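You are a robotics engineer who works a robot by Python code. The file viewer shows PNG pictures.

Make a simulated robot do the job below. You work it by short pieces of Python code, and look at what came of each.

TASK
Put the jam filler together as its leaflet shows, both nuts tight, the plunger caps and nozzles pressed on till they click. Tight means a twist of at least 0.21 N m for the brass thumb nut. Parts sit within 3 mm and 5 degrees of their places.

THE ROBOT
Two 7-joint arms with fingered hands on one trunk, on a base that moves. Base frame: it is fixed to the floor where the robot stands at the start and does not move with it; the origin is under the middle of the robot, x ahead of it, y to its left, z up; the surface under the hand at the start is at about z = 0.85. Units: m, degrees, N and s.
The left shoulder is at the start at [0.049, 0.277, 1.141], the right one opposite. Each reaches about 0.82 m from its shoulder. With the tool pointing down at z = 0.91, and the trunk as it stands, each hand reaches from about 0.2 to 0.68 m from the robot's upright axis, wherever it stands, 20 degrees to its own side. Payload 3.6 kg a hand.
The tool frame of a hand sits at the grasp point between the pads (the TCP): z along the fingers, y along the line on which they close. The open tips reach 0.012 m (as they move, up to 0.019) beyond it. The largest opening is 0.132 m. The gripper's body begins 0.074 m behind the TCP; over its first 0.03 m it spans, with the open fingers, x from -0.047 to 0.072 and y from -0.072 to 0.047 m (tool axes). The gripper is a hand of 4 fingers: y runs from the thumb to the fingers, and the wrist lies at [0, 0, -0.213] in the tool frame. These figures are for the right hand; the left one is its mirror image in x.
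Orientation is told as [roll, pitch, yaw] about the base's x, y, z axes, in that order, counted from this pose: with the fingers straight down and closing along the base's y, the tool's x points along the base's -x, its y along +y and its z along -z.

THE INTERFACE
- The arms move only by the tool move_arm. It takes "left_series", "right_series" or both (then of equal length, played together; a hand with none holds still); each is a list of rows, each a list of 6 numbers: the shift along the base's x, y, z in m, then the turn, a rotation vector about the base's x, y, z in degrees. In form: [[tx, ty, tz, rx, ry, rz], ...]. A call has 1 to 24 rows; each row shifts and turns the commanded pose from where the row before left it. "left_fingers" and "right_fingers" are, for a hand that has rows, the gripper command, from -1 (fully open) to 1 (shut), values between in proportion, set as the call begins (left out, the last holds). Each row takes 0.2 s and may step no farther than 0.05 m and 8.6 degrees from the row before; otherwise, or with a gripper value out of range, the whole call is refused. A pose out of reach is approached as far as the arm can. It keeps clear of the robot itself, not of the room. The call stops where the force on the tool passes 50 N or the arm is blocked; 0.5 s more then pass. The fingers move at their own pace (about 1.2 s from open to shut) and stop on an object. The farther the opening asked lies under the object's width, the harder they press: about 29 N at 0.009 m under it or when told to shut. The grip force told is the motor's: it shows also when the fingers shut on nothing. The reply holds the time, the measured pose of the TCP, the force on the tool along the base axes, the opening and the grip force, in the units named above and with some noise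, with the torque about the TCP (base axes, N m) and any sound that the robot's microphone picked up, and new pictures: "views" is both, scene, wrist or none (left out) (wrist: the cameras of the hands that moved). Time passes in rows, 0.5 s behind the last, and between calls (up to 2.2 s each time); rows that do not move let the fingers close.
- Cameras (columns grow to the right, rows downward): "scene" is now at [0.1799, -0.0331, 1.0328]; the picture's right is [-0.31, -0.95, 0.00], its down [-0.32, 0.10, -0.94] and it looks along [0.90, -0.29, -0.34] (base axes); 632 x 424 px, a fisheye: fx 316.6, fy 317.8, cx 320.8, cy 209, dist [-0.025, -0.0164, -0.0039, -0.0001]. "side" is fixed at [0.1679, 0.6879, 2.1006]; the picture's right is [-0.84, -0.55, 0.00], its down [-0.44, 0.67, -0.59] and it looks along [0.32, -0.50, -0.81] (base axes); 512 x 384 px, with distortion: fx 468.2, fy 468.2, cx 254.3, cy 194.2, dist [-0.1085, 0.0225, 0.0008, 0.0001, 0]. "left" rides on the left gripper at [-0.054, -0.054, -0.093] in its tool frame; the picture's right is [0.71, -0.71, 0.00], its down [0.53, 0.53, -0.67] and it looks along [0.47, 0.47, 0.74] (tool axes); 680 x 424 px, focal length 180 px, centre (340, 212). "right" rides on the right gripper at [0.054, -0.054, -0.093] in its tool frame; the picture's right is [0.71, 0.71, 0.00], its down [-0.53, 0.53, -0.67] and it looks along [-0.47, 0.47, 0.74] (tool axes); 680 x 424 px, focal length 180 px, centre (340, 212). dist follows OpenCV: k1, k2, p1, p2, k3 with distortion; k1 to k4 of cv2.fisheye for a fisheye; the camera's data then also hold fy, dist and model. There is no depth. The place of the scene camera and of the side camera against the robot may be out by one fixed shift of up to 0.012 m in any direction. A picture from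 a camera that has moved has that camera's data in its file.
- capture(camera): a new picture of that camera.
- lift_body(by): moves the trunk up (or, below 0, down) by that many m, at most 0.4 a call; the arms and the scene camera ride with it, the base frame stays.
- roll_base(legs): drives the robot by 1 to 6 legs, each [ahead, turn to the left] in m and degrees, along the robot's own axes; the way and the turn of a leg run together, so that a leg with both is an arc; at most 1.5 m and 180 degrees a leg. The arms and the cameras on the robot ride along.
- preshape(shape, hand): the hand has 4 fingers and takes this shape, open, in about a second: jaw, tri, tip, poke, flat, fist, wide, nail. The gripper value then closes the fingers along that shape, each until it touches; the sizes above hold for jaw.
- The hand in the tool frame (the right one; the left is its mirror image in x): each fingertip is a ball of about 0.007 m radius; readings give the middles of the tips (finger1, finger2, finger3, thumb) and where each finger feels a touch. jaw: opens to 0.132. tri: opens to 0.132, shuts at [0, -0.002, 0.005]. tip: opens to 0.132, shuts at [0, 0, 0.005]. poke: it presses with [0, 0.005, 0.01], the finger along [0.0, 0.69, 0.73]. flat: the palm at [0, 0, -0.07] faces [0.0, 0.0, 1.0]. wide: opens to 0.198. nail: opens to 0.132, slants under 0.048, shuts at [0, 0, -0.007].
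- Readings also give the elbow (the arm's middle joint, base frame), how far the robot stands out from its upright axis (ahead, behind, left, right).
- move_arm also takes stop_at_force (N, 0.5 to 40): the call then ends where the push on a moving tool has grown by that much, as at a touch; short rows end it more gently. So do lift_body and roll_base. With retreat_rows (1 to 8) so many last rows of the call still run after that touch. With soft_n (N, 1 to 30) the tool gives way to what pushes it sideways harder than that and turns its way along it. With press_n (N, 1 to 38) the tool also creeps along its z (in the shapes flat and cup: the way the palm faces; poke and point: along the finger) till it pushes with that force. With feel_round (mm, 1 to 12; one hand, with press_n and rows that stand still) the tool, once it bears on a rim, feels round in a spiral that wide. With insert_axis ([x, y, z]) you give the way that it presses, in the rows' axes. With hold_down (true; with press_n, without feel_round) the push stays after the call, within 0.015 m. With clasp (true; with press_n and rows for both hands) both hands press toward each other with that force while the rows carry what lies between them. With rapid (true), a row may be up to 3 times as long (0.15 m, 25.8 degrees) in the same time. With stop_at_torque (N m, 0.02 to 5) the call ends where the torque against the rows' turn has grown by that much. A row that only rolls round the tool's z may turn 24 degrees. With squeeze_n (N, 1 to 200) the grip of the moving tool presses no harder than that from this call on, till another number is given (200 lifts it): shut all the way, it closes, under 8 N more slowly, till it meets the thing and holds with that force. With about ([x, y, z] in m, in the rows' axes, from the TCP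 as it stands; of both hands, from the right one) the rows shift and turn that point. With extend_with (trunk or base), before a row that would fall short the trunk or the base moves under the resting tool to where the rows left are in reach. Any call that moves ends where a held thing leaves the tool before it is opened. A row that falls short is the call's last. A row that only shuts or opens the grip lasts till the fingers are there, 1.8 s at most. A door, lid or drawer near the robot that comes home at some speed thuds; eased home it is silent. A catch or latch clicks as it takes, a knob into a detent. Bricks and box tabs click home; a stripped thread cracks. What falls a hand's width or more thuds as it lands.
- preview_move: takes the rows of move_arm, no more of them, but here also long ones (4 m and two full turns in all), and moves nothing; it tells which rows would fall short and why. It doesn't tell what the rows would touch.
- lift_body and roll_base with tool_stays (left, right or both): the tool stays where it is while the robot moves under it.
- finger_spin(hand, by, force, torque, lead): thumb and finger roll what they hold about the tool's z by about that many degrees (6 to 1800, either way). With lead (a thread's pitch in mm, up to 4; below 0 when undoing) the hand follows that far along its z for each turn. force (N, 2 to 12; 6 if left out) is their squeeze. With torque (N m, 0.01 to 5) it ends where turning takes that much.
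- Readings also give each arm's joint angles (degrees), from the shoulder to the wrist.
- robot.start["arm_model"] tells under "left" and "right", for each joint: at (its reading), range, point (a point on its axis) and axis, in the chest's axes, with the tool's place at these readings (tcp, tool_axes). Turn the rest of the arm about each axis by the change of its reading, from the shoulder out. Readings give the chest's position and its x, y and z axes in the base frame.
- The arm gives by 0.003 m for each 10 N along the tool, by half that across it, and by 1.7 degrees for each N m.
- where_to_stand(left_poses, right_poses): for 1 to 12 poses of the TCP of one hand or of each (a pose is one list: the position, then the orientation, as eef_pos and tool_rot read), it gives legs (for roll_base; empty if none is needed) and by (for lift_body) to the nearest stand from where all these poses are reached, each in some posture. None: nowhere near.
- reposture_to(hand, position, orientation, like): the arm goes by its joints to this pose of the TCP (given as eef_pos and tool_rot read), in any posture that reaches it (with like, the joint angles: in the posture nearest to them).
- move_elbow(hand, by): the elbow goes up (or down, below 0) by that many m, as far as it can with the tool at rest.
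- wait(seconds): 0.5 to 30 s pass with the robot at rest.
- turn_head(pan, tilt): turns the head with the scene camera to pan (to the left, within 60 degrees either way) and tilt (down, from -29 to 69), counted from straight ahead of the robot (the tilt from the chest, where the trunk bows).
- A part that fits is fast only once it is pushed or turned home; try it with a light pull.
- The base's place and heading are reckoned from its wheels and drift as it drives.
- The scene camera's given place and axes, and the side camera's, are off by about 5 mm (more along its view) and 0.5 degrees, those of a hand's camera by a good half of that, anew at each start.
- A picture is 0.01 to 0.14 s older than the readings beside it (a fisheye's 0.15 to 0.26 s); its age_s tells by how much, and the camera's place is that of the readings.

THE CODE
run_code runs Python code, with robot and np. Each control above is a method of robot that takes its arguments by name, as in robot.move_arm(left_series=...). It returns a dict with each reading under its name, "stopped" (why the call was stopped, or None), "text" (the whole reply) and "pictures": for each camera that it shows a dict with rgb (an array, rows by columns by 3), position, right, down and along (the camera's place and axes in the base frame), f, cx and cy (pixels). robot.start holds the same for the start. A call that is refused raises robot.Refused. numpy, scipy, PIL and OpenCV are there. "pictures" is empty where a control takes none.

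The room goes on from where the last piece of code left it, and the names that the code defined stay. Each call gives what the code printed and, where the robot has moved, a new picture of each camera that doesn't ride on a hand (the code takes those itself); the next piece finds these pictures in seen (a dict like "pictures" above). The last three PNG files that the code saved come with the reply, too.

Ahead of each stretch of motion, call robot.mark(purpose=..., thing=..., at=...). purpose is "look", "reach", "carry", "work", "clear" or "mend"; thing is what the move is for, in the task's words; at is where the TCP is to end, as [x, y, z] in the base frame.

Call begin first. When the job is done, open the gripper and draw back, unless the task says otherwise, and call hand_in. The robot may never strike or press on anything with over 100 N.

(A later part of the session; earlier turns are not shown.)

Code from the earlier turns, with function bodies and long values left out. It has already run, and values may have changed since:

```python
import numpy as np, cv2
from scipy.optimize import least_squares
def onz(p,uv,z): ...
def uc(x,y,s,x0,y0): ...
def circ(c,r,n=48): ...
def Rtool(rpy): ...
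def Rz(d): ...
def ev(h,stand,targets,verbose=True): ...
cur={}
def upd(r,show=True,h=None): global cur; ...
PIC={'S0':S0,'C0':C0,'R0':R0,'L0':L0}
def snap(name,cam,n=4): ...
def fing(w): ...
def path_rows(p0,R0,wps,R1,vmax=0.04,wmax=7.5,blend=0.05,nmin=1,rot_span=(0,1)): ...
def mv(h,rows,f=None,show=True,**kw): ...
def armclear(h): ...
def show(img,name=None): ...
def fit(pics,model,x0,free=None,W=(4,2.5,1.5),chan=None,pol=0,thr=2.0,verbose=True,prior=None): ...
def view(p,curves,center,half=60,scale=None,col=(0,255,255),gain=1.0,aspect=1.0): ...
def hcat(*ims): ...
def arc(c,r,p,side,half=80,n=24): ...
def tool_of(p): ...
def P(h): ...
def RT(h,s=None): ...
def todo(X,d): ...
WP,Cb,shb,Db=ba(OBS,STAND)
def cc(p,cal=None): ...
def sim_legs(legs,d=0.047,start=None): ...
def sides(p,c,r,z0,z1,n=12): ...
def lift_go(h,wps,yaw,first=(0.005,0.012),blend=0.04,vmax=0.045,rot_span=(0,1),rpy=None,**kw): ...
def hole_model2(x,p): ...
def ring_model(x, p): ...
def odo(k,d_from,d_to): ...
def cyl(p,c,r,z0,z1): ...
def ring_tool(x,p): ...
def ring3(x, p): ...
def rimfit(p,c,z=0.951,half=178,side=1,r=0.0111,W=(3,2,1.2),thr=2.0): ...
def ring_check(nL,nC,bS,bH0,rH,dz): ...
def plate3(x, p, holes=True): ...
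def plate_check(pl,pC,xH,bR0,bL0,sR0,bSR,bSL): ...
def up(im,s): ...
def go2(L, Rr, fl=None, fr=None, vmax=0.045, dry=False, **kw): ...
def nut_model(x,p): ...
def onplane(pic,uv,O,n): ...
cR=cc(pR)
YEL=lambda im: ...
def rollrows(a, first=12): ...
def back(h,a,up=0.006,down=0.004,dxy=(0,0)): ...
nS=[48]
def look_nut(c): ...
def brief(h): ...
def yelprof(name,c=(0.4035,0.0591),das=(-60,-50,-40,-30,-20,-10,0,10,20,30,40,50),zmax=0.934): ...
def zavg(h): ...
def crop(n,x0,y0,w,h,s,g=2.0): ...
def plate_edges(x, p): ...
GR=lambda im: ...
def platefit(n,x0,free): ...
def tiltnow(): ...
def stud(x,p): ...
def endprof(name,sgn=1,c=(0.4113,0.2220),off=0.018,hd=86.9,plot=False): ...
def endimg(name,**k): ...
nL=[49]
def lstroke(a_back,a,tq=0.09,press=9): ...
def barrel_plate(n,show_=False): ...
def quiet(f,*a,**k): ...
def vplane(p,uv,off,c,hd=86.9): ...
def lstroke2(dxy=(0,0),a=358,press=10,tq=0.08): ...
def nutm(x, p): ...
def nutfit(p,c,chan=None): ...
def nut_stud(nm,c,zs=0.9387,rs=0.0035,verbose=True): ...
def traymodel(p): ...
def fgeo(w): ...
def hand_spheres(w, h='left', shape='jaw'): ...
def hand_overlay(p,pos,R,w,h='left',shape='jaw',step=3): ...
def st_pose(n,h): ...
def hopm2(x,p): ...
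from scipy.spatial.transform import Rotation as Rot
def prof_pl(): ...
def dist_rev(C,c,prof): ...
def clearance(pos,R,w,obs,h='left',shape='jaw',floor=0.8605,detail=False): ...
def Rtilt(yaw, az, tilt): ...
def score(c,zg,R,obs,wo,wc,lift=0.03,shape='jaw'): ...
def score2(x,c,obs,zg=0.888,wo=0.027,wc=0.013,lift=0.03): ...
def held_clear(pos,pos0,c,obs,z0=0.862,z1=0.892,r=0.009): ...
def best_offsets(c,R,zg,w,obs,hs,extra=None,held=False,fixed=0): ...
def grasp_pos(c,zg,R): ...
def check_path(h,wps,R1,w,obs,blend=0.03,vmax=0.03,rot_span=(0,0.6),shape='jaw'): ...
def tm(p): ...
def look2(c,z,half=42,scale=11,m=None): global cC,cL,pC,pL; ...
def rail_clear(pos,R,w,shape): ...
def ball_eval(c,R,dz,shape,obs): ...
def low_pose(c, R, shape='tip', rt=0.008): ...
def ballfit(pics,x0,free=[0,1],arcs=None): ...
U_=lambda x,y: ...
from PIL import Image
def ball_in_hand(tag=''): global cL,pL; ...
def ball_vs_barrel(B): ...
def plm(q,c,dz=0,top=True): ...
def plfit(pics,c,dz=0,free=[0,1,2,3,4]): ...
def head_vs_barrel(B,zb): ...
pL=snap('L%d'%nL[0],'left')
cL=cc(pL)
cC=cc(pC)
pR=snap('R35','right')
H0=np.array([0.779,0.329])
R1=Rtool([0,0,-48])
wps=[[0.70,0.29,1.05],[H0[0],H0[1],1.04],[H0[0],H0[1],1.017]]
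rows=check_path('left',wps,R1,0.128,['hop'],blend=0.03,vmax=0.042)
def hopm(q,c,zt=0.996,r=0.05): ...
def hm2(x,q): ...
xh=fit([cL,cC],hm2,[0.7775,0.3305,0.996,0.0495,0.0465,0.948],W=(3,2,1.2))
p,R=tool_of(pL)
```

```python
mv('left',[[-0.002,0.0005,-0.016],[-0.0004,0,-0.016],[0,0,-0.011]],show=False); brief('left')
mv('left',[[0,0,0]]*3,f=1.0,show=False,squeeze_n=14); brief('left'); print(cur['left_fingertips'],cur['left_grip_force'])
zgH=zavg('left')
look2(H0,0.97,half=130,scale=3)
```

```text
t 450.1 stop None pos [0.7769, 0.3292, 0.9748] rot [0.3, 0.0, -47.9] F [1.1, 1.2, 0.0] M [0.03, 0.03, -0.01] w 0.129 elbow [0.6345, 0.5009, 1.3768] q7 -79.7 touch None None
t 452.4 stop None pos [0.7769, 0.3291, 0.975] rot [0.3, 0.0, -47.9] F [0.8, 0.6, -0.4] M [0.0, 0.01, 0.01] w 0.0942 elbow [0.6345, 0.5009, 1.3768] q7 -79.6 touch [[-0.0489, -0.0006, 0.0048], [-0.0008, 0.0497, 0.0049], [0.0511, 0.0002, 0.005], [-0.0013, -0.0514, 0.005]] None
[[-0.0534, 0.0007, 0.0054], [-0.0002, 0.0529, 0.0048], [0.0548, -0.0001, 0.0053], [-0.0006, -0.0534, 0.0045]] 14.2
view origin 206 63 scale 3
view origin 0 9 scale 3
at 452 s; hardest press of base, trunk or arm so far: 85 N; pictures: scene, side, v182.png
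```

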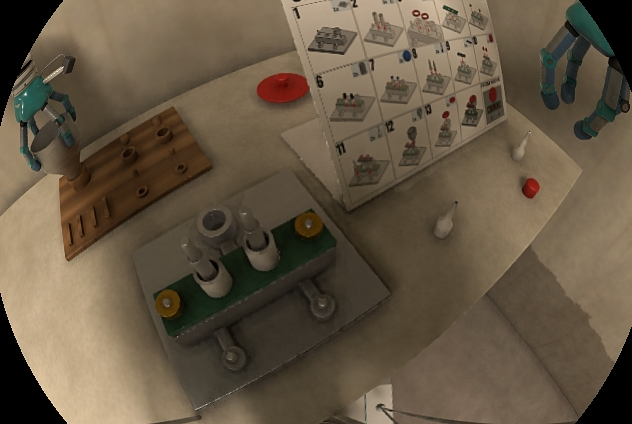

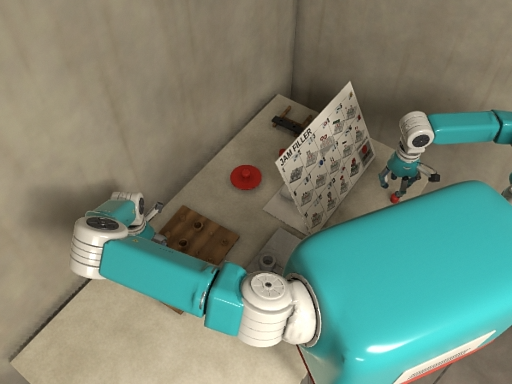

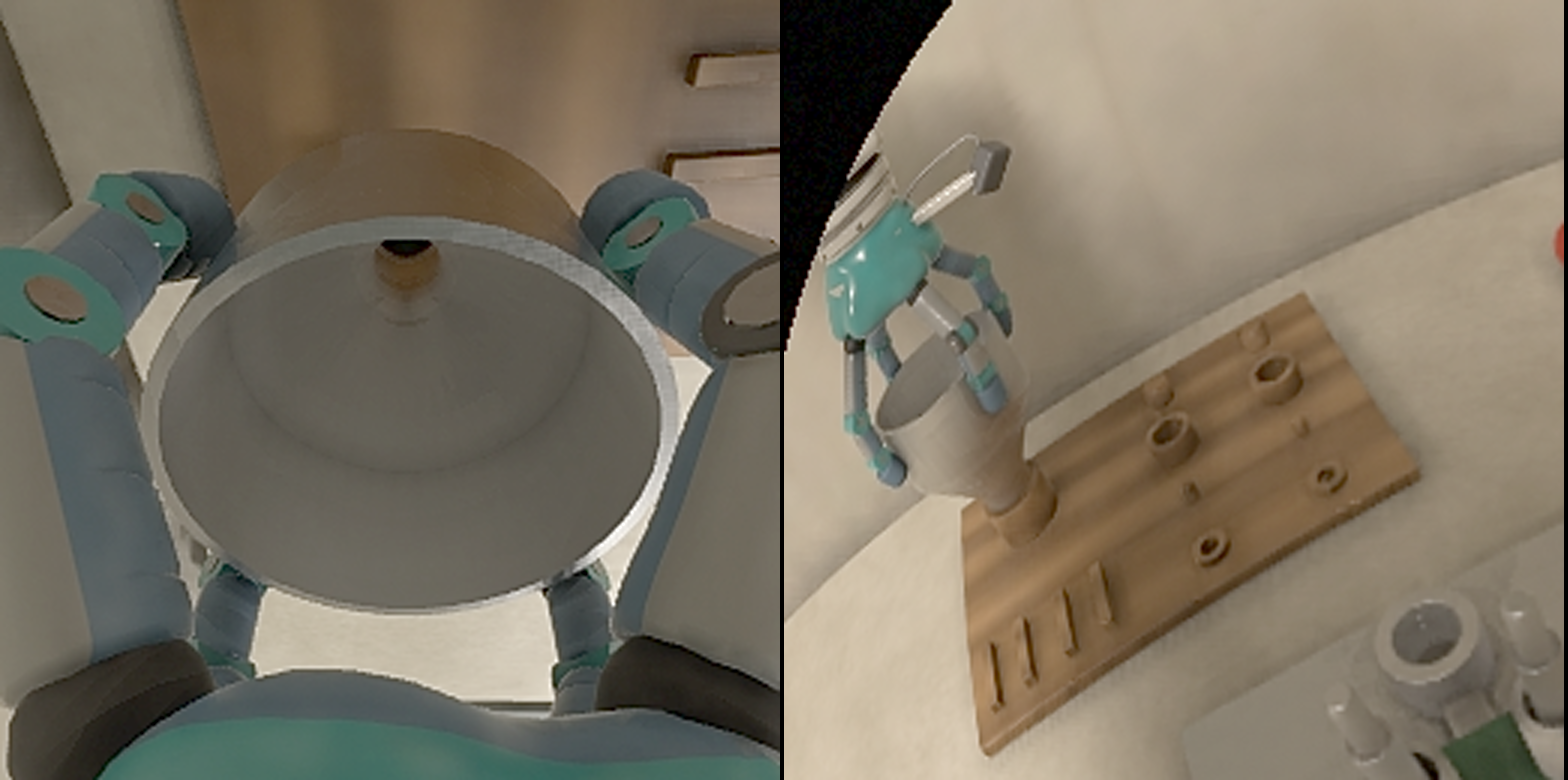

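```python
robot.mark(purpose='carry',thing='hopper',at=[0.60,0.29,1.13])
mv('left',[[0,0,0.005],[0,0,0.009],[0,0,0.012],[0,0,0.014]],show=False,stop_at_force=8); brief('left')
print('table corner',onz(cc(PIC['S6']),[10,360],0.85))
if not cur['stopped']:
    p0=P('left')
    go2(dict(wps=[[p0[0]-0.01,p0[1],1.07],[0.60,0.29,1.13]],yaw=-40,blend=0.04),dict(wps=[[0.275,-0.175,1.20]],yaw=-55),vmax=0.04)
    nL[0]+=1; pL=snap('L%d'%nL[0],'left'); nS[0]+=1; pC=snap('C%d'%nS[0],'scene'); cL=cc(pL); cC=cc(pC)
    Image.fromarray((255*(pL['rgb']/255.)**(1/1.5)).astype(np.uint8)).resize((1360,848),Image.LANCZOS).save('a.png')
```

```text
t 454.5 stop None pos [0.7765, 0.3288, 1.0164] rot [0.3, 0.0, -47.9] F [1.2, -0.7, -2.5] M [0.02, -0.03, 0.0] w 0.094 elbow [0.6349, 0.5125, 1.4027] q7 -78.8 touch [[-0.0495, 0.0004, 0.0043], [-0.0001, 0.0487, 0.0054], [0.0512, 0.0006, 0.0055], [-0.001, -0.05, 0.0043]] None
table corner [0.9196 0.7597 0.85  ]
rows 8
t=456.6 stopped=None left pos=[0.5991, 0.2894, 1.1291] rot=[0.0, 0.3, -40.0] F=[0.4, -0.5, -2.0] M=[0.0, 0.02, -0.02] w=0.0939 grip=13.7 elbow=[0.6078, 0.5443, 1.4793] q=[99.2, 81.4, -111.6, 128.7, -86.7, 61.9, -32.2]
    left_fingertips: [[-0.0534, 0.0007, 0.0054], [-0.0002, 0.0529, 0.0048], [0.0548, -0.0001, 0.0053], [-0.0006, -0.0534, 0.0045]]
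    left_touch: [[-0.048, 0.0003, 0.0053], [-0.0002, 0.0488, 0.0049], [0.0508, 0.0004, 0.0047], [-0.0017, -0.0508, 0.0058]]
    left joints allow a turn about the tool's z of: [140.0, -200.0]
    right joints allow a turn about the tool's z of: [170.0, -170.0]
    hardest press of base, trunk or arm so far: 85 N
    stops so far: 3
t=456.6 stopped=None right pos=[0.2735, -0.1757, 1.2012] rot=[-0.1, -0.3, -55.1] F=[0.3, -0.1, 0.6] M=[0.01, 0.03, 0.02] w=0.0394 grip=0.0 elbow=[0.0267, -0.3179, 1.3683] q=[66.0, 65.9, -50.9, 125.6, 93.9, -99.3, 1.3]
    right_fingertips: [[0.0255, -0.0002, 0.0047], [-0.0002, 0.0273, 0.0053], [-0.0269, 0.0005, 0.0053], [-0.0007, -0.0276, 0.0047]]
    left joints allow a turn about the tool's z of: [140.0, -200.0]
    right joints allow a turn about the tool's z of: [170.0, -170.0]
    hardest press of base, trunk or arm so far: 85 N
    stops so far: 3
at 457 s; hardest press of base, trunk or arm so far: 85 N; pictures: scene, side, a.png
```

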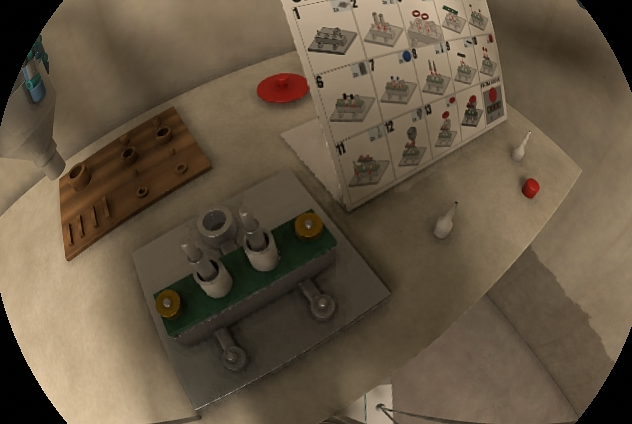

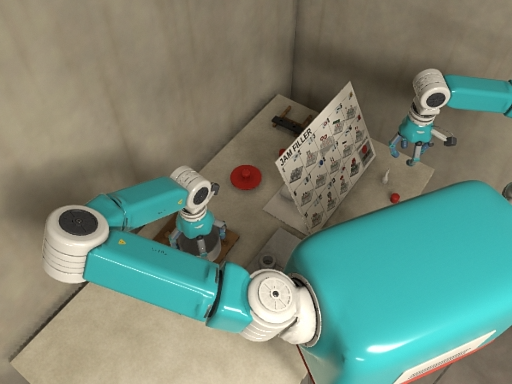

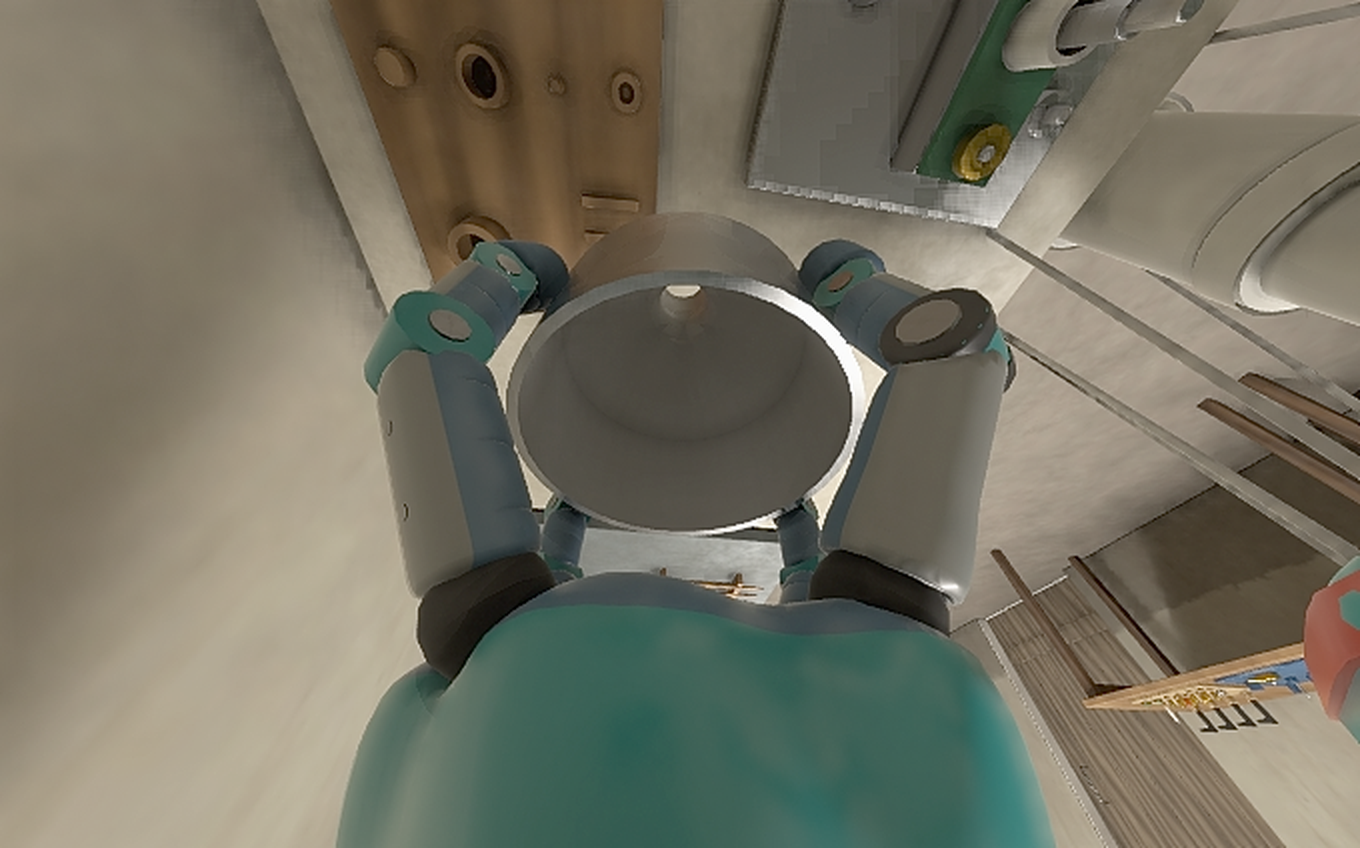

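```python
for uv in [(1205,403),(1245,378),(995,552),(1072,560)]: print(np.round(onz(cL,np.array(uv)/2,0.0),2))
def hop_in_tool(x0=None):
    global pL,cL
    nL[0]+=1; pL=snap('L%d'%nL[0],'left'); cL=cc(pL); p,R=tool_of(pL)
    def m(x,q):
        Rh=R@Rot.from_rotvec([x[3],x[4],0]).as_matrix(); c=p+R@x[:3]; t=np.linspace(0,2*np.pi,80)[:,None]; t2=np.radians(np.linspace(185,265,20))[:,None]
        ring=lambda r,z,t:c+Rh[:,2]*z+r*(np.cos(t)*Rh[:,0]+np.sin(t)*Rh[:,1])
        return [ring(0.0501,0,t),ring(0.047,0,t),ring(0.0501,0.0473,t2)]
    x=fit([cL],m,x0 if x0 is not None else [0.001,-0.0005,-0.020,0,0],W=(3,2,1.2),verbose=False)
    print('rim centre in tool',np.round(x[:3],4),'tilt deg',np.round(np.degrees(x[3:]),2)); return x,m
xH,mH=hop_in_tool()
p,R=tool_of(pL); zb=p[2]-0.115
sp=lambda x,q: sides(q,x[:2],x[2],x[3]+0.003,x[3]+0.025,8)+[arc([x[0],x[1],x[3]],x[2],q,1,80,20)]
xs=fit([cC],sp,[p[0]+0.003,p[1]-0.002,0.015,zb],free=[1,2,3],W=(5,3,1.5))
show(hcat(view(cL,mH(xH,cL),p,half=110,scale=4,gain=1.8),view(cC,sp(xs,cC),[p[0],p[1],zb+0.02],half=44,scale=10,gain=1.8)))
for legs in ([[-0.13,110],[-0.20,0],[0.04,-37.5]],[[-0.14,112],[-0.22,0],[0.07,-39.5]],[[-0.15,106],[-0.21,0],[0.08,-33.5]]):
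    s=tuple(cur['robot x, y, heading']); 
    a,mx=sim_legs(legs[:2]); b,mx2=sim_legs(legs[2:],start=tuple(a)); print(legs,np.round(a,3),round(mx,3),np.round(b,3),round(mx2,3),'one call',np.round(sim_legs(legs)[0],3))
```

```text
[-1.74  1.    0.  ]
[-1.77  0.87  0.  ]
[-1.71  2.3   0.  ]
[-2.31  2.36  0.  ]
rim centre in tool [ 0.0011 -0.0004 -0.0197] tilt deg [ 0.08 -0.33]
fit [0.6033 0.2873 0.0148 1.0143] n 36 mad 0.11
view origin 230 90 scale 4
view origin 2 118 scale 10
[[-0.13, 110], [-0.2, 0], [0.04, -37.5]] [ 0.058 -0.011 73.5  ] 0.118 [ 0.062  0.046 36.   ] 0.062 one call [ 0.029 -0.001 36.   ]
[[-0.14, 112], [-0.22, 0], [0.07, -39.5]] [ 0.055 -0.034 75.5  ] 0.117 [ 0.075  0.049 36.   ] 0.075 one call [ 0.04  -0.002 36.   ]
[[-0.15, 106], [-0.21, 0], [0.08, -33.5]] [ 0.017 -0.022 69.5  ] 0.117 [ 0.048  0.063 36.   ] 0.048 one call [ 0.018  0.023 36.   ]
at 457 s; hardest press of base, trunk or arm so far: 85 N; pictures: v183.png
```

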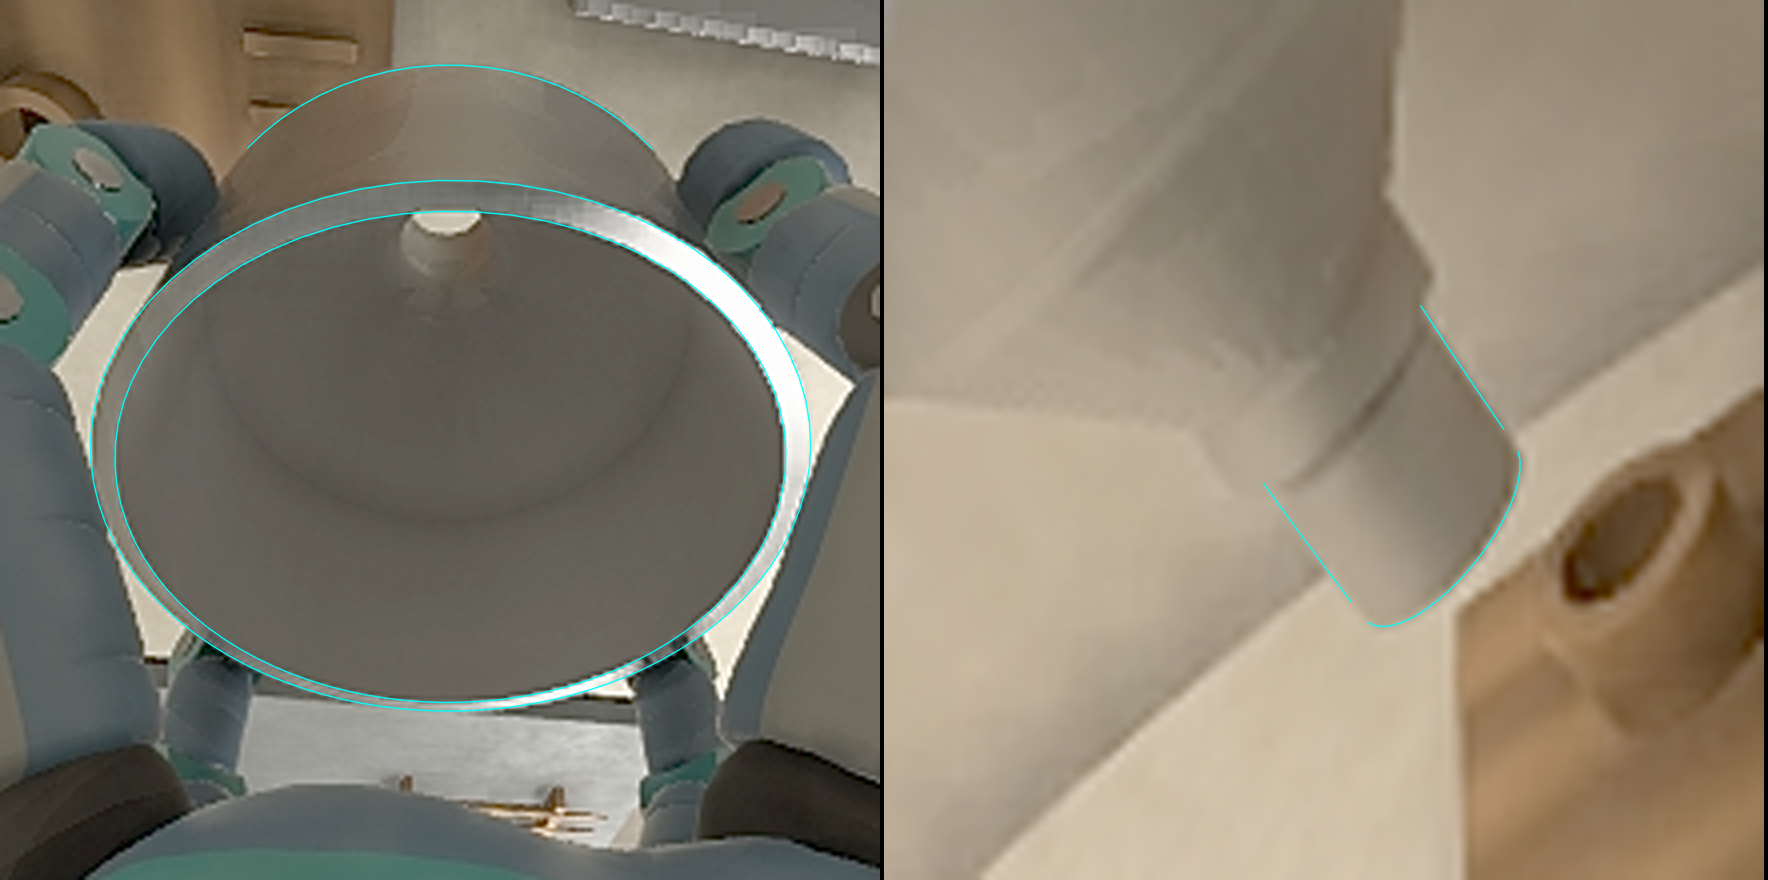

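```python
goal=np.array([0.125,0.01,36])
for a1,h1 in ((-0.13,80),(-0.14,85),(-0.15,88),(-0.13,76),(-0.12,74)):
    def f_(v):
        a,mx=sim_legs([[a1,h1+36.5],[v[0],0]]); b,mx2=sim_legs([[v[1],36-h1],[v[2],0]],start=tuple(a)); return a,b,mx,mx2
    s=least_squares(lambda v:np.r_[f_(v)[1][:2]-goal[:2],0.02*v[2],0.01*v[1]],[-0.25,0.05,0.02]); a,b,mx,mx2=f_(s.x)
    print(a1,h1,np.round(s.x,3),np.round(a,3),np.round(b,3),round(mx,3),round(mx2,3), np.round(sim_legs([[a1,h1+36.5]])[0],3))
print(cur['stands out'])
```

```text
-0.13 80 [-0.296  0.079  0.038] [ 0.075 -0.107 80.   ] [ 0.125  0.01  36.   ] 0.126 0.125 [ 0.126  0.185 80.   ]
-0.14 85 [-0.268  0.052  0.024] [ 0.104 -0.081 85.   ] [ 0.125  0.01  36.   ] 0.127 0.125 [ 0.127  0.186 85.   ]
-0.15 88 [-0.256  0.041  0.019] [ 0.116 -0.071 88.   ] [ 0.125  0.01  36.   ] 0.125 0.125 [ 0.125  0.185 88.   ]
-0.13 76 [-0.332  0.113  0.054] [ 0.039 -0.14  76.   ] [ 0.125  0.01  36.   ] 0.119 0.125 [ 0.119  0.182 76.   ]
-0.12 74 [-0.343  0.12   0.058] [ 0.029 -0.146 74.   ] [ 0.125  0.01  36.   ] 0.123 0.125 [ 0.123  0.184 74.   ]
[0.423, 0.259, 0.605, 0.578]
at 457 s; hardest press of base, trunk or arm so far: 85 N; pictures: none, as the robot has not moved
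```

```python
robot.mark(purpose='reach',thing='yoke',at=[0.7365,-0.3855,0.875])
r=robot.roll_base(legs=[[-0.14,121.5],[-0.268,0]]); upd(r,False)
print(cur['stopped'],cur['robot x, y, heading']); print(cur['text'][-500:]); brief('left'); brief('right')
```

```text
None [0.0668, -0.0793, 85.3]
007, -0.0276, 0.0047]]
right_joint angles: [66.1, 65.5, -51.0, 125.5, 93.8, -99.3, 1.4]
right_elbow: [0.5935, 0.1264, 1.3674]
trunk travel left (down, up): [-0.637, 0.038]
robot x, y, heading: [0.0668, -0.0793, 85.3]
stands out: [0.42, 0.259, 0.608, 0.575]
chest position: [0.0644, -0.0808, 1.3611]
chest axes: [[0.0855, 0.9963, 0.0008], [-0.9963, 0.0855, -0.0009], [-0.0009, -0.0007, 1.0]]
head pan, tilt: [0.0, 54.9]
hardest press of base, trunk or arm so far: 85 N
stops so far: 3
cut short: leg 1
t 464.2 stop None pos [-0.2259, 0.2927, 1.128] rot [-0.2, 0.0, 81.6] F [0.3, -1.0, -2.8] M [0.08, -0.04, -0.03] w 0.0935 elbow [-0.4484, 0.1628, 1.4778] q7 -32.6 touch [[-0.0494, 0.0012, 0.0047], [-0.0006, 0.05, 0.0046], [0.0509, -0.0005, 0.0058], [0.0001, -0.0495, 0.0044]] None
t 464.2 stop None pos [0.3423, 0.2588, 1.2016] rot [-0.1, -0.2, 66.7] F [-0.5, 0.8, 1.3] M [-0.04, -0.1, -0.03] w 0.0394 elbow [0.5935, 0.1264, 1.3674] q7 1.4 touch None None
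at 464 s; hardest press of base, trunk or arm so far: 85 N; pictures: scene, side
```

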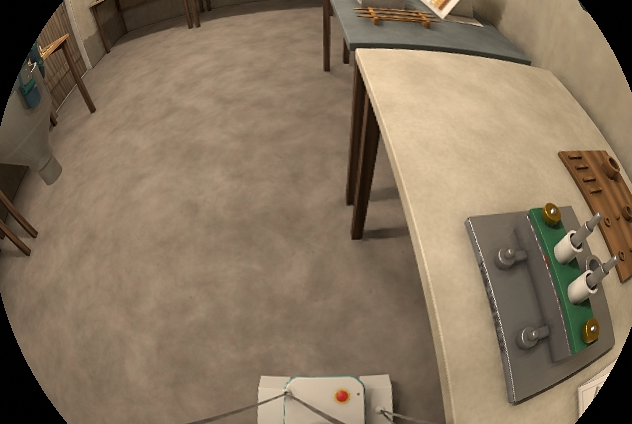

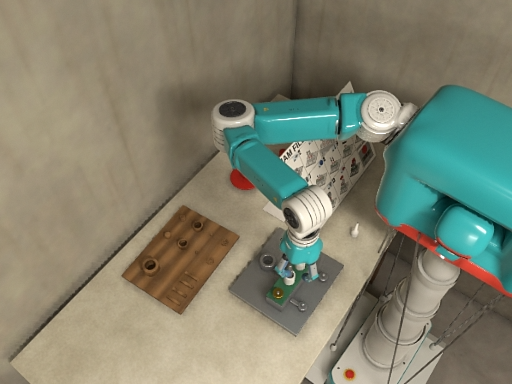

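```python
print([l for l in cur['text'].split('\n') if 'cut' in l or 'leg' in l])
print(sim_legs([[0.0,-49.3],[0.095,0]]),sim_legs([[0.0,-49.3],[0.095,0]],d=0.0))
r=robot.roll_base(legs=[[0.0,-49.3],[0.095,0]]); upd(r,False)
print(cur['stopped'],cur['robot x, y, heading']); print(cur['text'][-130:]); brief('left'); brief('right')
```

```text
['cut short: leg 1']
(array([ 0.1199,  0.0093, 36.    ]), np.float64(0.11988597691323427)) (array([ 0.1437, -0.0235, 36.    ]), np.float64(0.14365661446562003))
None [0.1271, 0.0044, 36.3]
55, -0.0006], [-0.0002, 0.0006, 1.0]]
head pan, tilt: [0.0, 54.9]
hardest press of base, trunk or arm so far: 85 N
stops so far: 3
t 468.3 stop None pos [0.2142, 0.4665, 1.1278] rot [0.0, -0.1, 32.9] F [0.4, 0.0, -2.3] M [0.02, -0.01, -0.01] w 0.0935 elbow [-0.0298, 0.5458, 1.4752] q7 -32.5 touch [[-0.0493, -0.0005, 0.0048], [0.0004, 0.0502, 0.0048], [0.0506, -0.0001, 0.0046], [-0.0013, -0.0501, 0.0064]] None
t 468.3 stop None pos [0.5637, 0.0178, 1.2012] rot [-0.3, -0.3, 18.0] F [-0.3, 0.3, -0.2] M [0.02, -0.02, -0.02] w 0.0394 elbow [0.6291, -0.2576, 1.3662] q7 1.3 touch None None
at 468 s; hardest press of base, trunk or arm so far: 85 N; pictures: scene, side
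```

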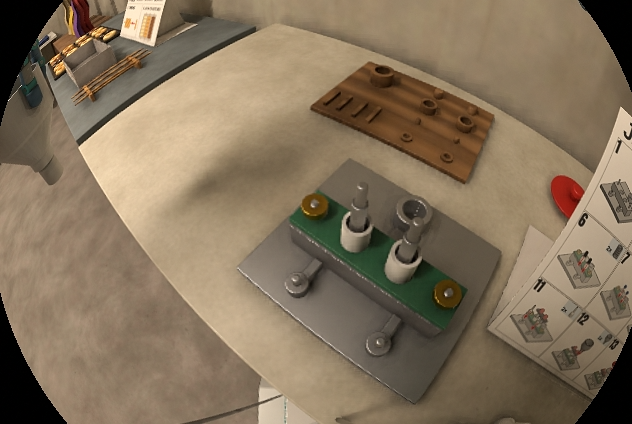

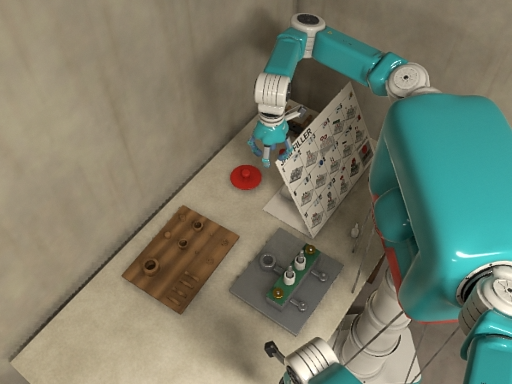

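```python
nR=[35]
def snapRC():
    global pR,pC,cR,cC
    nR[0]+=1; pR=snap('R%d'%nR[0],'right'); nS[0]+=1; pC=snap('C%d'%nS[0],'scene'); cR=cc(pR); cC=cc(pC)
snapRC()
print(WP)
def asm(q,d=(0,0,0)):
    T=lambda c,z:todo(np.r_[c,z],d)
    out=[]
    for c in ((0.4085,0.1128),(0.4113,0.1679)): out+=[circ(T(c,0.951),0.015,40),circ(T(c,0.951),0.011,40)]
    for c in ((0.405,0.0575),(0.415,0.2215)): out+=[circ(T(c,0.934),0.016,40)]
    out+=[circ(T((0.501,0.134),0.899),0.022,40)]
    for c in ((0.344,0.089),(0.349,0.199)): out+=[circ(T(c,0.893),0.005,20)]
    return out
show(view(cC,asm(cC),[0.41,0.14,0.92],half=120,scale=6,gain=1.5,aspect=1.2))
Image.fromarray((255*(pR['rgb']/255.)**(1/1.5)).astype(np.uint8)).resize((1360,848),Image.LANCZOS).save('a.png')
xH2,_=hop_in_tool(xH)
```

```text
{'bFL': array([0.5413, 0.2649, 0.865 ]), 'bFR': array([0.5314, 0.0073, 0.863 ]), 'bNL': array([0.315 , 0.2754, 0.8642]), 'bNR': array([0.3044, 0.017 , 0.8639]), 'ball1': array([0.6875, 0.303 , 0.8708]), 'ball2': array([0.6432, 0.3303, 0.8712]), 'bar1': array([0.8009, 0.2202, 0.9441]), 'bar2': array([0.8022, 0.1456, 0.9447]), 'hL': array([0.4038, 0.1702, 0.9046]), 'hR': array([0.4021, 0.1142, 0.9042]), 'kFL': array([0.4356, 0.2439, 0.8979]), 'kFR': array([0.4239, 0.0416, 0.9029]), 'kNL': array([0.3835, 0.2424, 0.903 ]), 'kNR': array([0.3745, 0.0437, 0.9037]), 'leafBL': array([ 0.4268, -0.0183,  0.8529]), 'leafTL': array([ 0.5776, -0.0254,  1.1122]), 'leafTR': array([ 0.5524, -0.4396,  1.1129]), 'noz1': array([ 0.3279, -0.1036,  0.9146]), 'nut1': array([0.6038, 0.0541, 0.8644]), 'pL': array([0.341 , 0.2003, 0.8917]), 'pR': array([0.3367, 0.0901, 0.8921]), 'sL': array([0.4076, 0.2237, 0.9374]), 'sR': array([0.3997, 0.0601, 0.9355]), 'sock': array([0.4932, 0.1384, 0.8938]), 'tNL': array([0.6146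, 0.3947, 0.8589]), 'tNR': array([0.6192, 0.0986, 0.858 ])}
view origin 238 125 scale 6
rim centre in tool [ 0.0008 -0.0003 -0.0195] tilt deg [ 0.02 -0.49]
at 468 s; hardest press of base, trunk or arm so far: 85 N; pictures: v184.png, a.png
```

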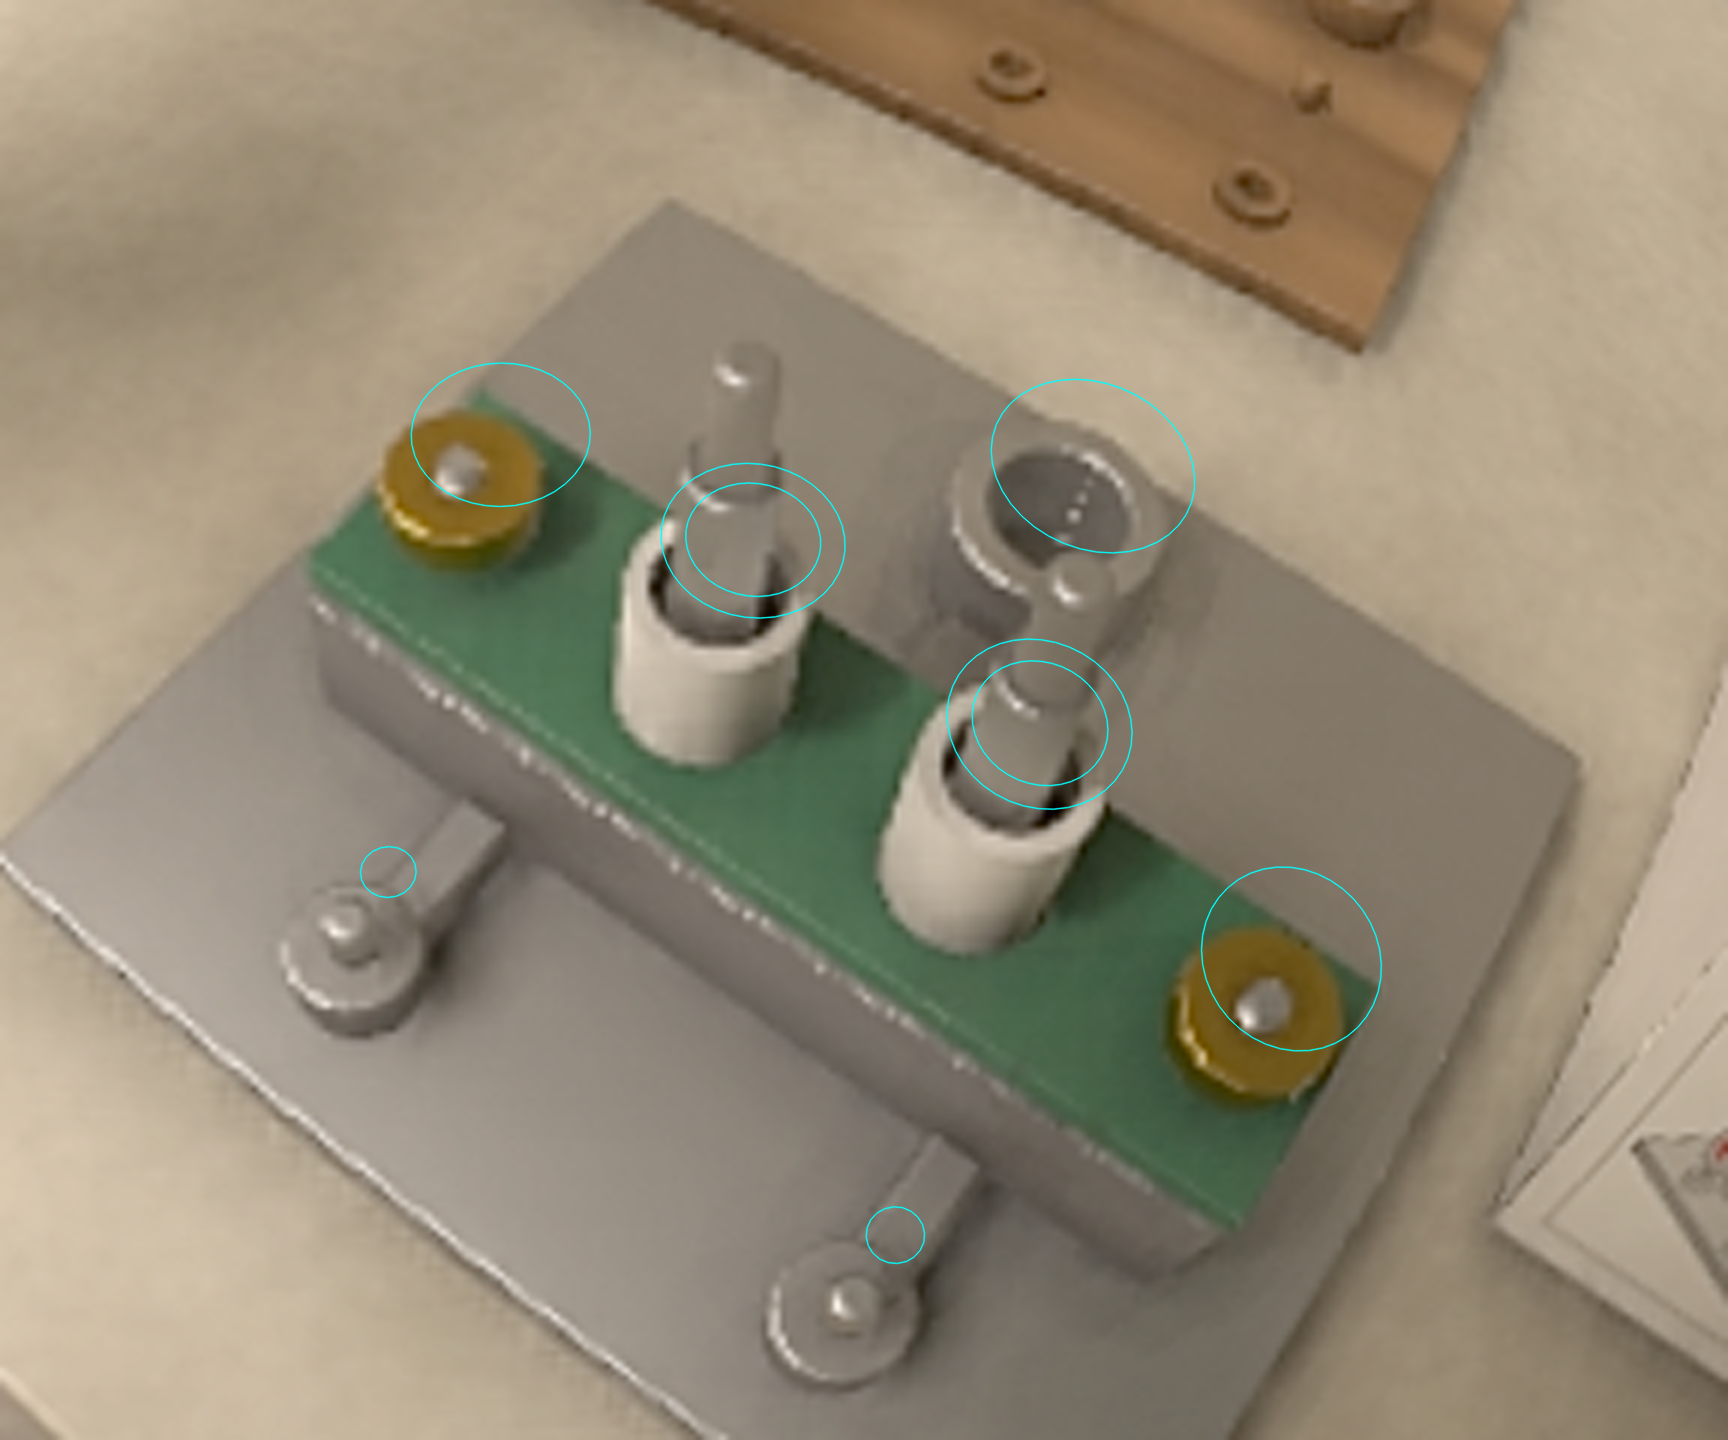

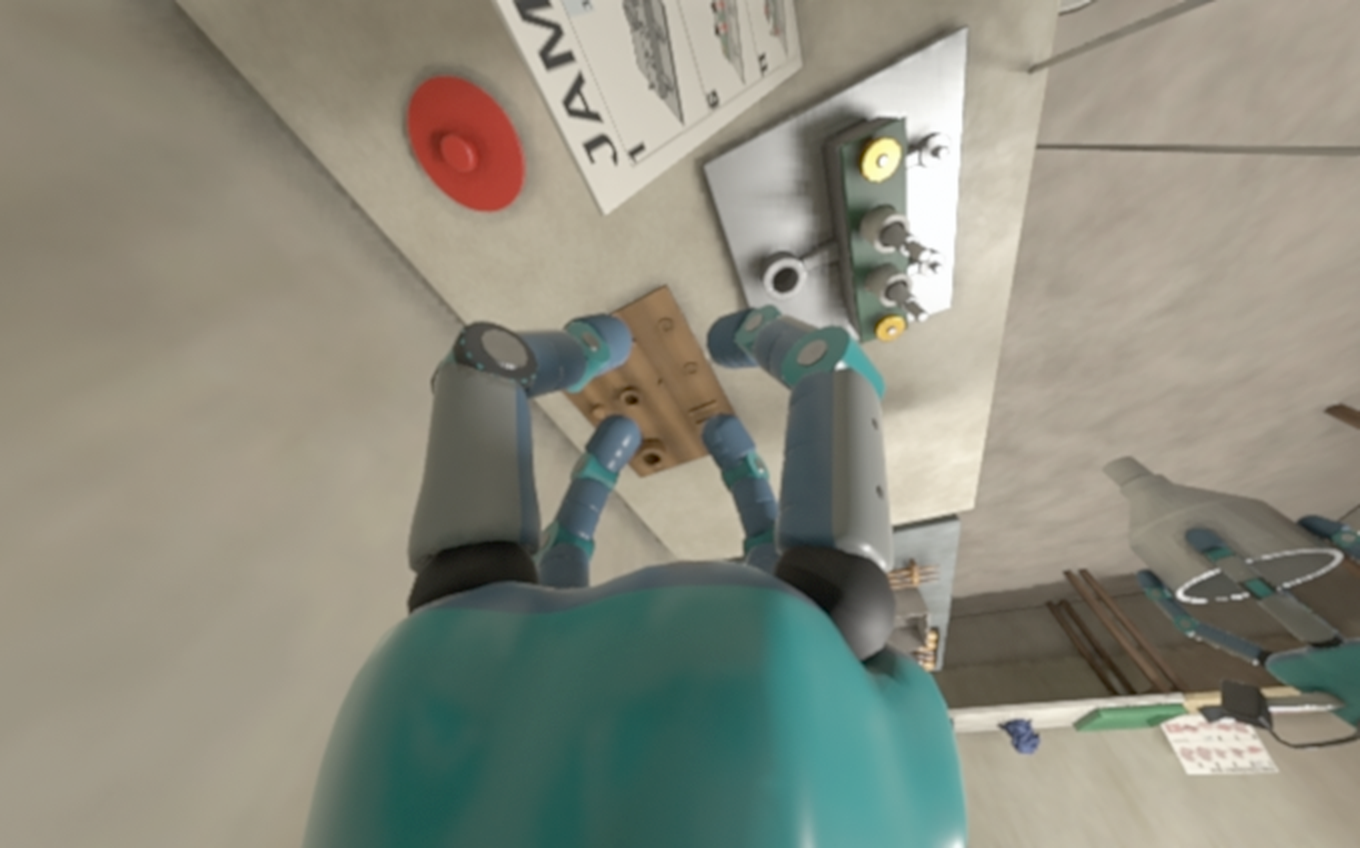

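```python
ucs=lambda x,y:uc(x,y,6,238,125)
F={}
for nm,uv,z in (('BL',(716,592),0.951),('BR',(1012,775),0.951),('nL',(460,482),0.934),('nR',(1260,1012),0.934),('sock',(1062,510),0.899),('pL',(343,915),0.893),('pR',(853,1300),0.893),('plL',(748,368),1.005),('plR',(1080,585),1.005)):
    F[nm]=onz(cC,ucs(*uv),z); print(nm,np.round(F[nm],4))
for nm,uv in (('nR',(881,160)),('nL',(891,328)),('sock',(785,277)),('plR',(931,257)),('plL',(917,315)),('pR',(941,151)),('lidknob',(457,155))):
    q=np.array(uv)/2-0.25
    print(nm,np.round(onz(cR,q,F[nm][2] if nm in F else 0.885),4))
```

```text
BL [0.3992 0.1673 0.951 ]
BR [0.3978 0.1122 0.951 ]
nL [0.4021 0.2208 0.934 ]
nR [0.3935 0.0582 0.934 ]
sock [0.4863 0.1344 0.899 ]
pL [0.3376 0.2002 0.893 ]
pR [0.3305 0.0888 0.893 ]
plL [0.4007 0.168  1.005 ]
plR [0.396  0.1142 1.005 ]
nR [0.3969 0.0603 0.934 ]
nL [0.4045 0.2232 0.934 ]
sock [0.4897 0.1331 0.899 ]
plR [0.3948 0.1209 1.005 ]
plL [0.4071 0.1676 1.005 ]
pR [0.3336 0.0897 0.893 ]
lidknob [ 0.7274 -0.1046  0.885 ]
at 468 s; hardest press of base, trunk or arm so far: 85 N; pictures: none, as the robot has not moved
```

```python
YK=np.array([0.7335,-0.3865])
wps=[[0.70,-0.12,1.17],[0.73,-0.33,1.06],[YK[0],YK[1],0.98],[YK[0],YK[1],0.925]]
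rows=path_rows(P('right'),RT('right'),wps,Rtool([0,0,0]),0.042,8.2,0.05,1,(0,0.8))
print(len(rows),robot.preview_move(right_series=rows+[[0,0,-0.05,0,0,0]])['text'])
p=P('right'); st=(*cur['robot x, y, heading'],0.24); T={}
for i,r_ in enumerate(rows):
    p=p+np.array(r_[:3])
    if i%2==1: T[str(i)]=p.copy()
T['low']=[YK[0],YK[1],0.872]
ev('right',st,T); print(armclear('right'))
```

```text
16 every row is in reach
right fingertips at the last pose, as now bent (base frame): [[0.709, -0.387, 0.868], [0.735, -0.36, 0.868], [0.762, -0.387, 0.868], [0.735, -0.414, 0.868]]
  right 1        err 0.0000 margin  17.4 leaf 0.094 body 0.191 wall 0.32 [ 84.  80. -76. 127.  99. -82. -26.] [ 0.62 -0.3   1.44]
  right 3        err 0.0000 margin  22.9 leaf 0.095 body 0.238 wall 0.27 [ 70.  89. -66. 121.  97. -83. -42.] [ 0.59 -0.35  1.43]
  right 5        err 0.0000 margin  30.4 leaf 0.110 body 0.282 wall 0.23 [ 53.  95. -55. 114.  96. -81. -57.] [ 0.57 -0.39  1.42]
  right 7        err 0.0000 margin  33.8 leaf 0.104 body 0.310 wall 0.20 [ 33. 102. -46. 110.  97. -71. -70.] [ 0.54 -0.42  1.43]
  right 9        err 0.0000 margin  39.7 leaf 0.105 body 0.333 wall 0.19 [ 24. 107. -50. 104. 102. -59. -83.] [ 0.52 -0.43  1.44]
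  right 11       err 0.0000 margin  41.5 leaf 0.114 body 0.337 wall 0.19 [ 18. 106. -56.  95. 107. -50. -96.] [ 0.52 -0.43  1.43]
  right 13       err 0.0000 margin  51.4 leaf 0.104 body 0.344 wall 0.18 [  10.   96.  -54.   83.  106.  -46. -104.] [ 0.53 -0.44  1.37]
  right 15       err 0.0000 margin  58.4 leaf 0.076 body 0.343 wall 0.19 [   9.   89.  -52.   76.  102.  -45. -105.] [ 0.53 -0.43  1.34]
  right low      err 0.0000 margin  64.4 leaf 0.040 body 0.333 wall 0.20 [  10.   79.  -52.   66.   99.  -45. -109.] [ 0.53 -0.42  1.29]
[0.109 0.181 0.361]
at 468 s; hardest press of base, trunk or arm so far: 85 N; pictures: scene, side
```

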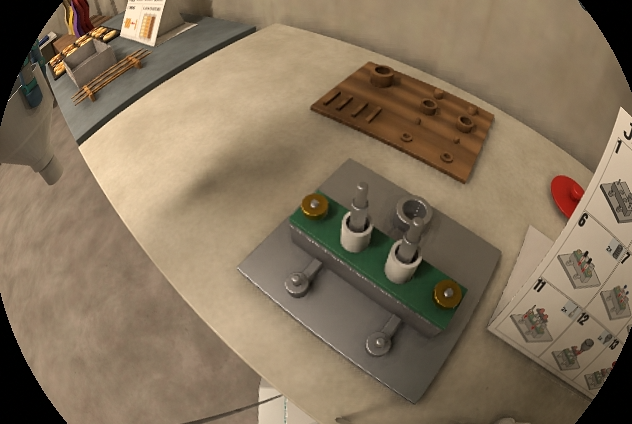

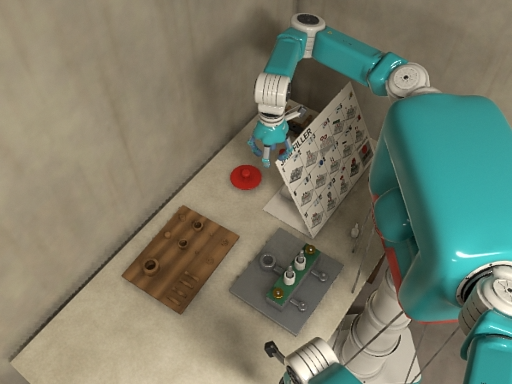

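```python
robot.mark(purpose='reach',thing='yoke',at=[YK[0],YK[1],0.873])
mv('right',rows[:11],f=-1.0,show=False); brief('right'); print(armclear('right'))
nR[0]+=1; pR1=snap('R%d'%nR[0],'right')
if not cur['stopped'] and armclear('right')[0]>0.05:
    mv('right',rows[11:],show=False); brief('right'); print(armclear('right'))
nR[0]+=1; pR=snap('R%d'%nR[0],'right'); cR=cc(pR); cR1=cc(pR1)
g=lambda p:(255*(p['rgb']/255.)**(1/1.5)).astype(np.uint8)
Image.fromarray(np.vstack([g(pR1),g(pR)])).resize((1360,1696),Image.LANCZOS).save('a.png')
```

```text
t 471.7 stop None pos [0.7291, -0.313, 1.0641] rot [-0.3, -0.1, 1.9] F [-0.2, 0.4, -0.2] M [-0.02, 0.02, -0.02] w 0.131 elbow [0.5195, -0.4379, 1.4332] q7 -54.5 touch None None
[0.11  0.336 0.184]
t 473.2 stop None pos [0.7347, -0.3865, 0.9219] rot [0.0, 0.3, 0.0] F [0.4, 0.2, 0.2] M [0.02, -0.01, 0.0] w 0.131 elbow [0.5336, -0.4288, 1.3408] q7 -69.9 touch None None
[0.078 0.341 0.188]
at 473 s; hardest press of base, trunk or arm so far: 85 N; pictures: scene, side, a.png
```

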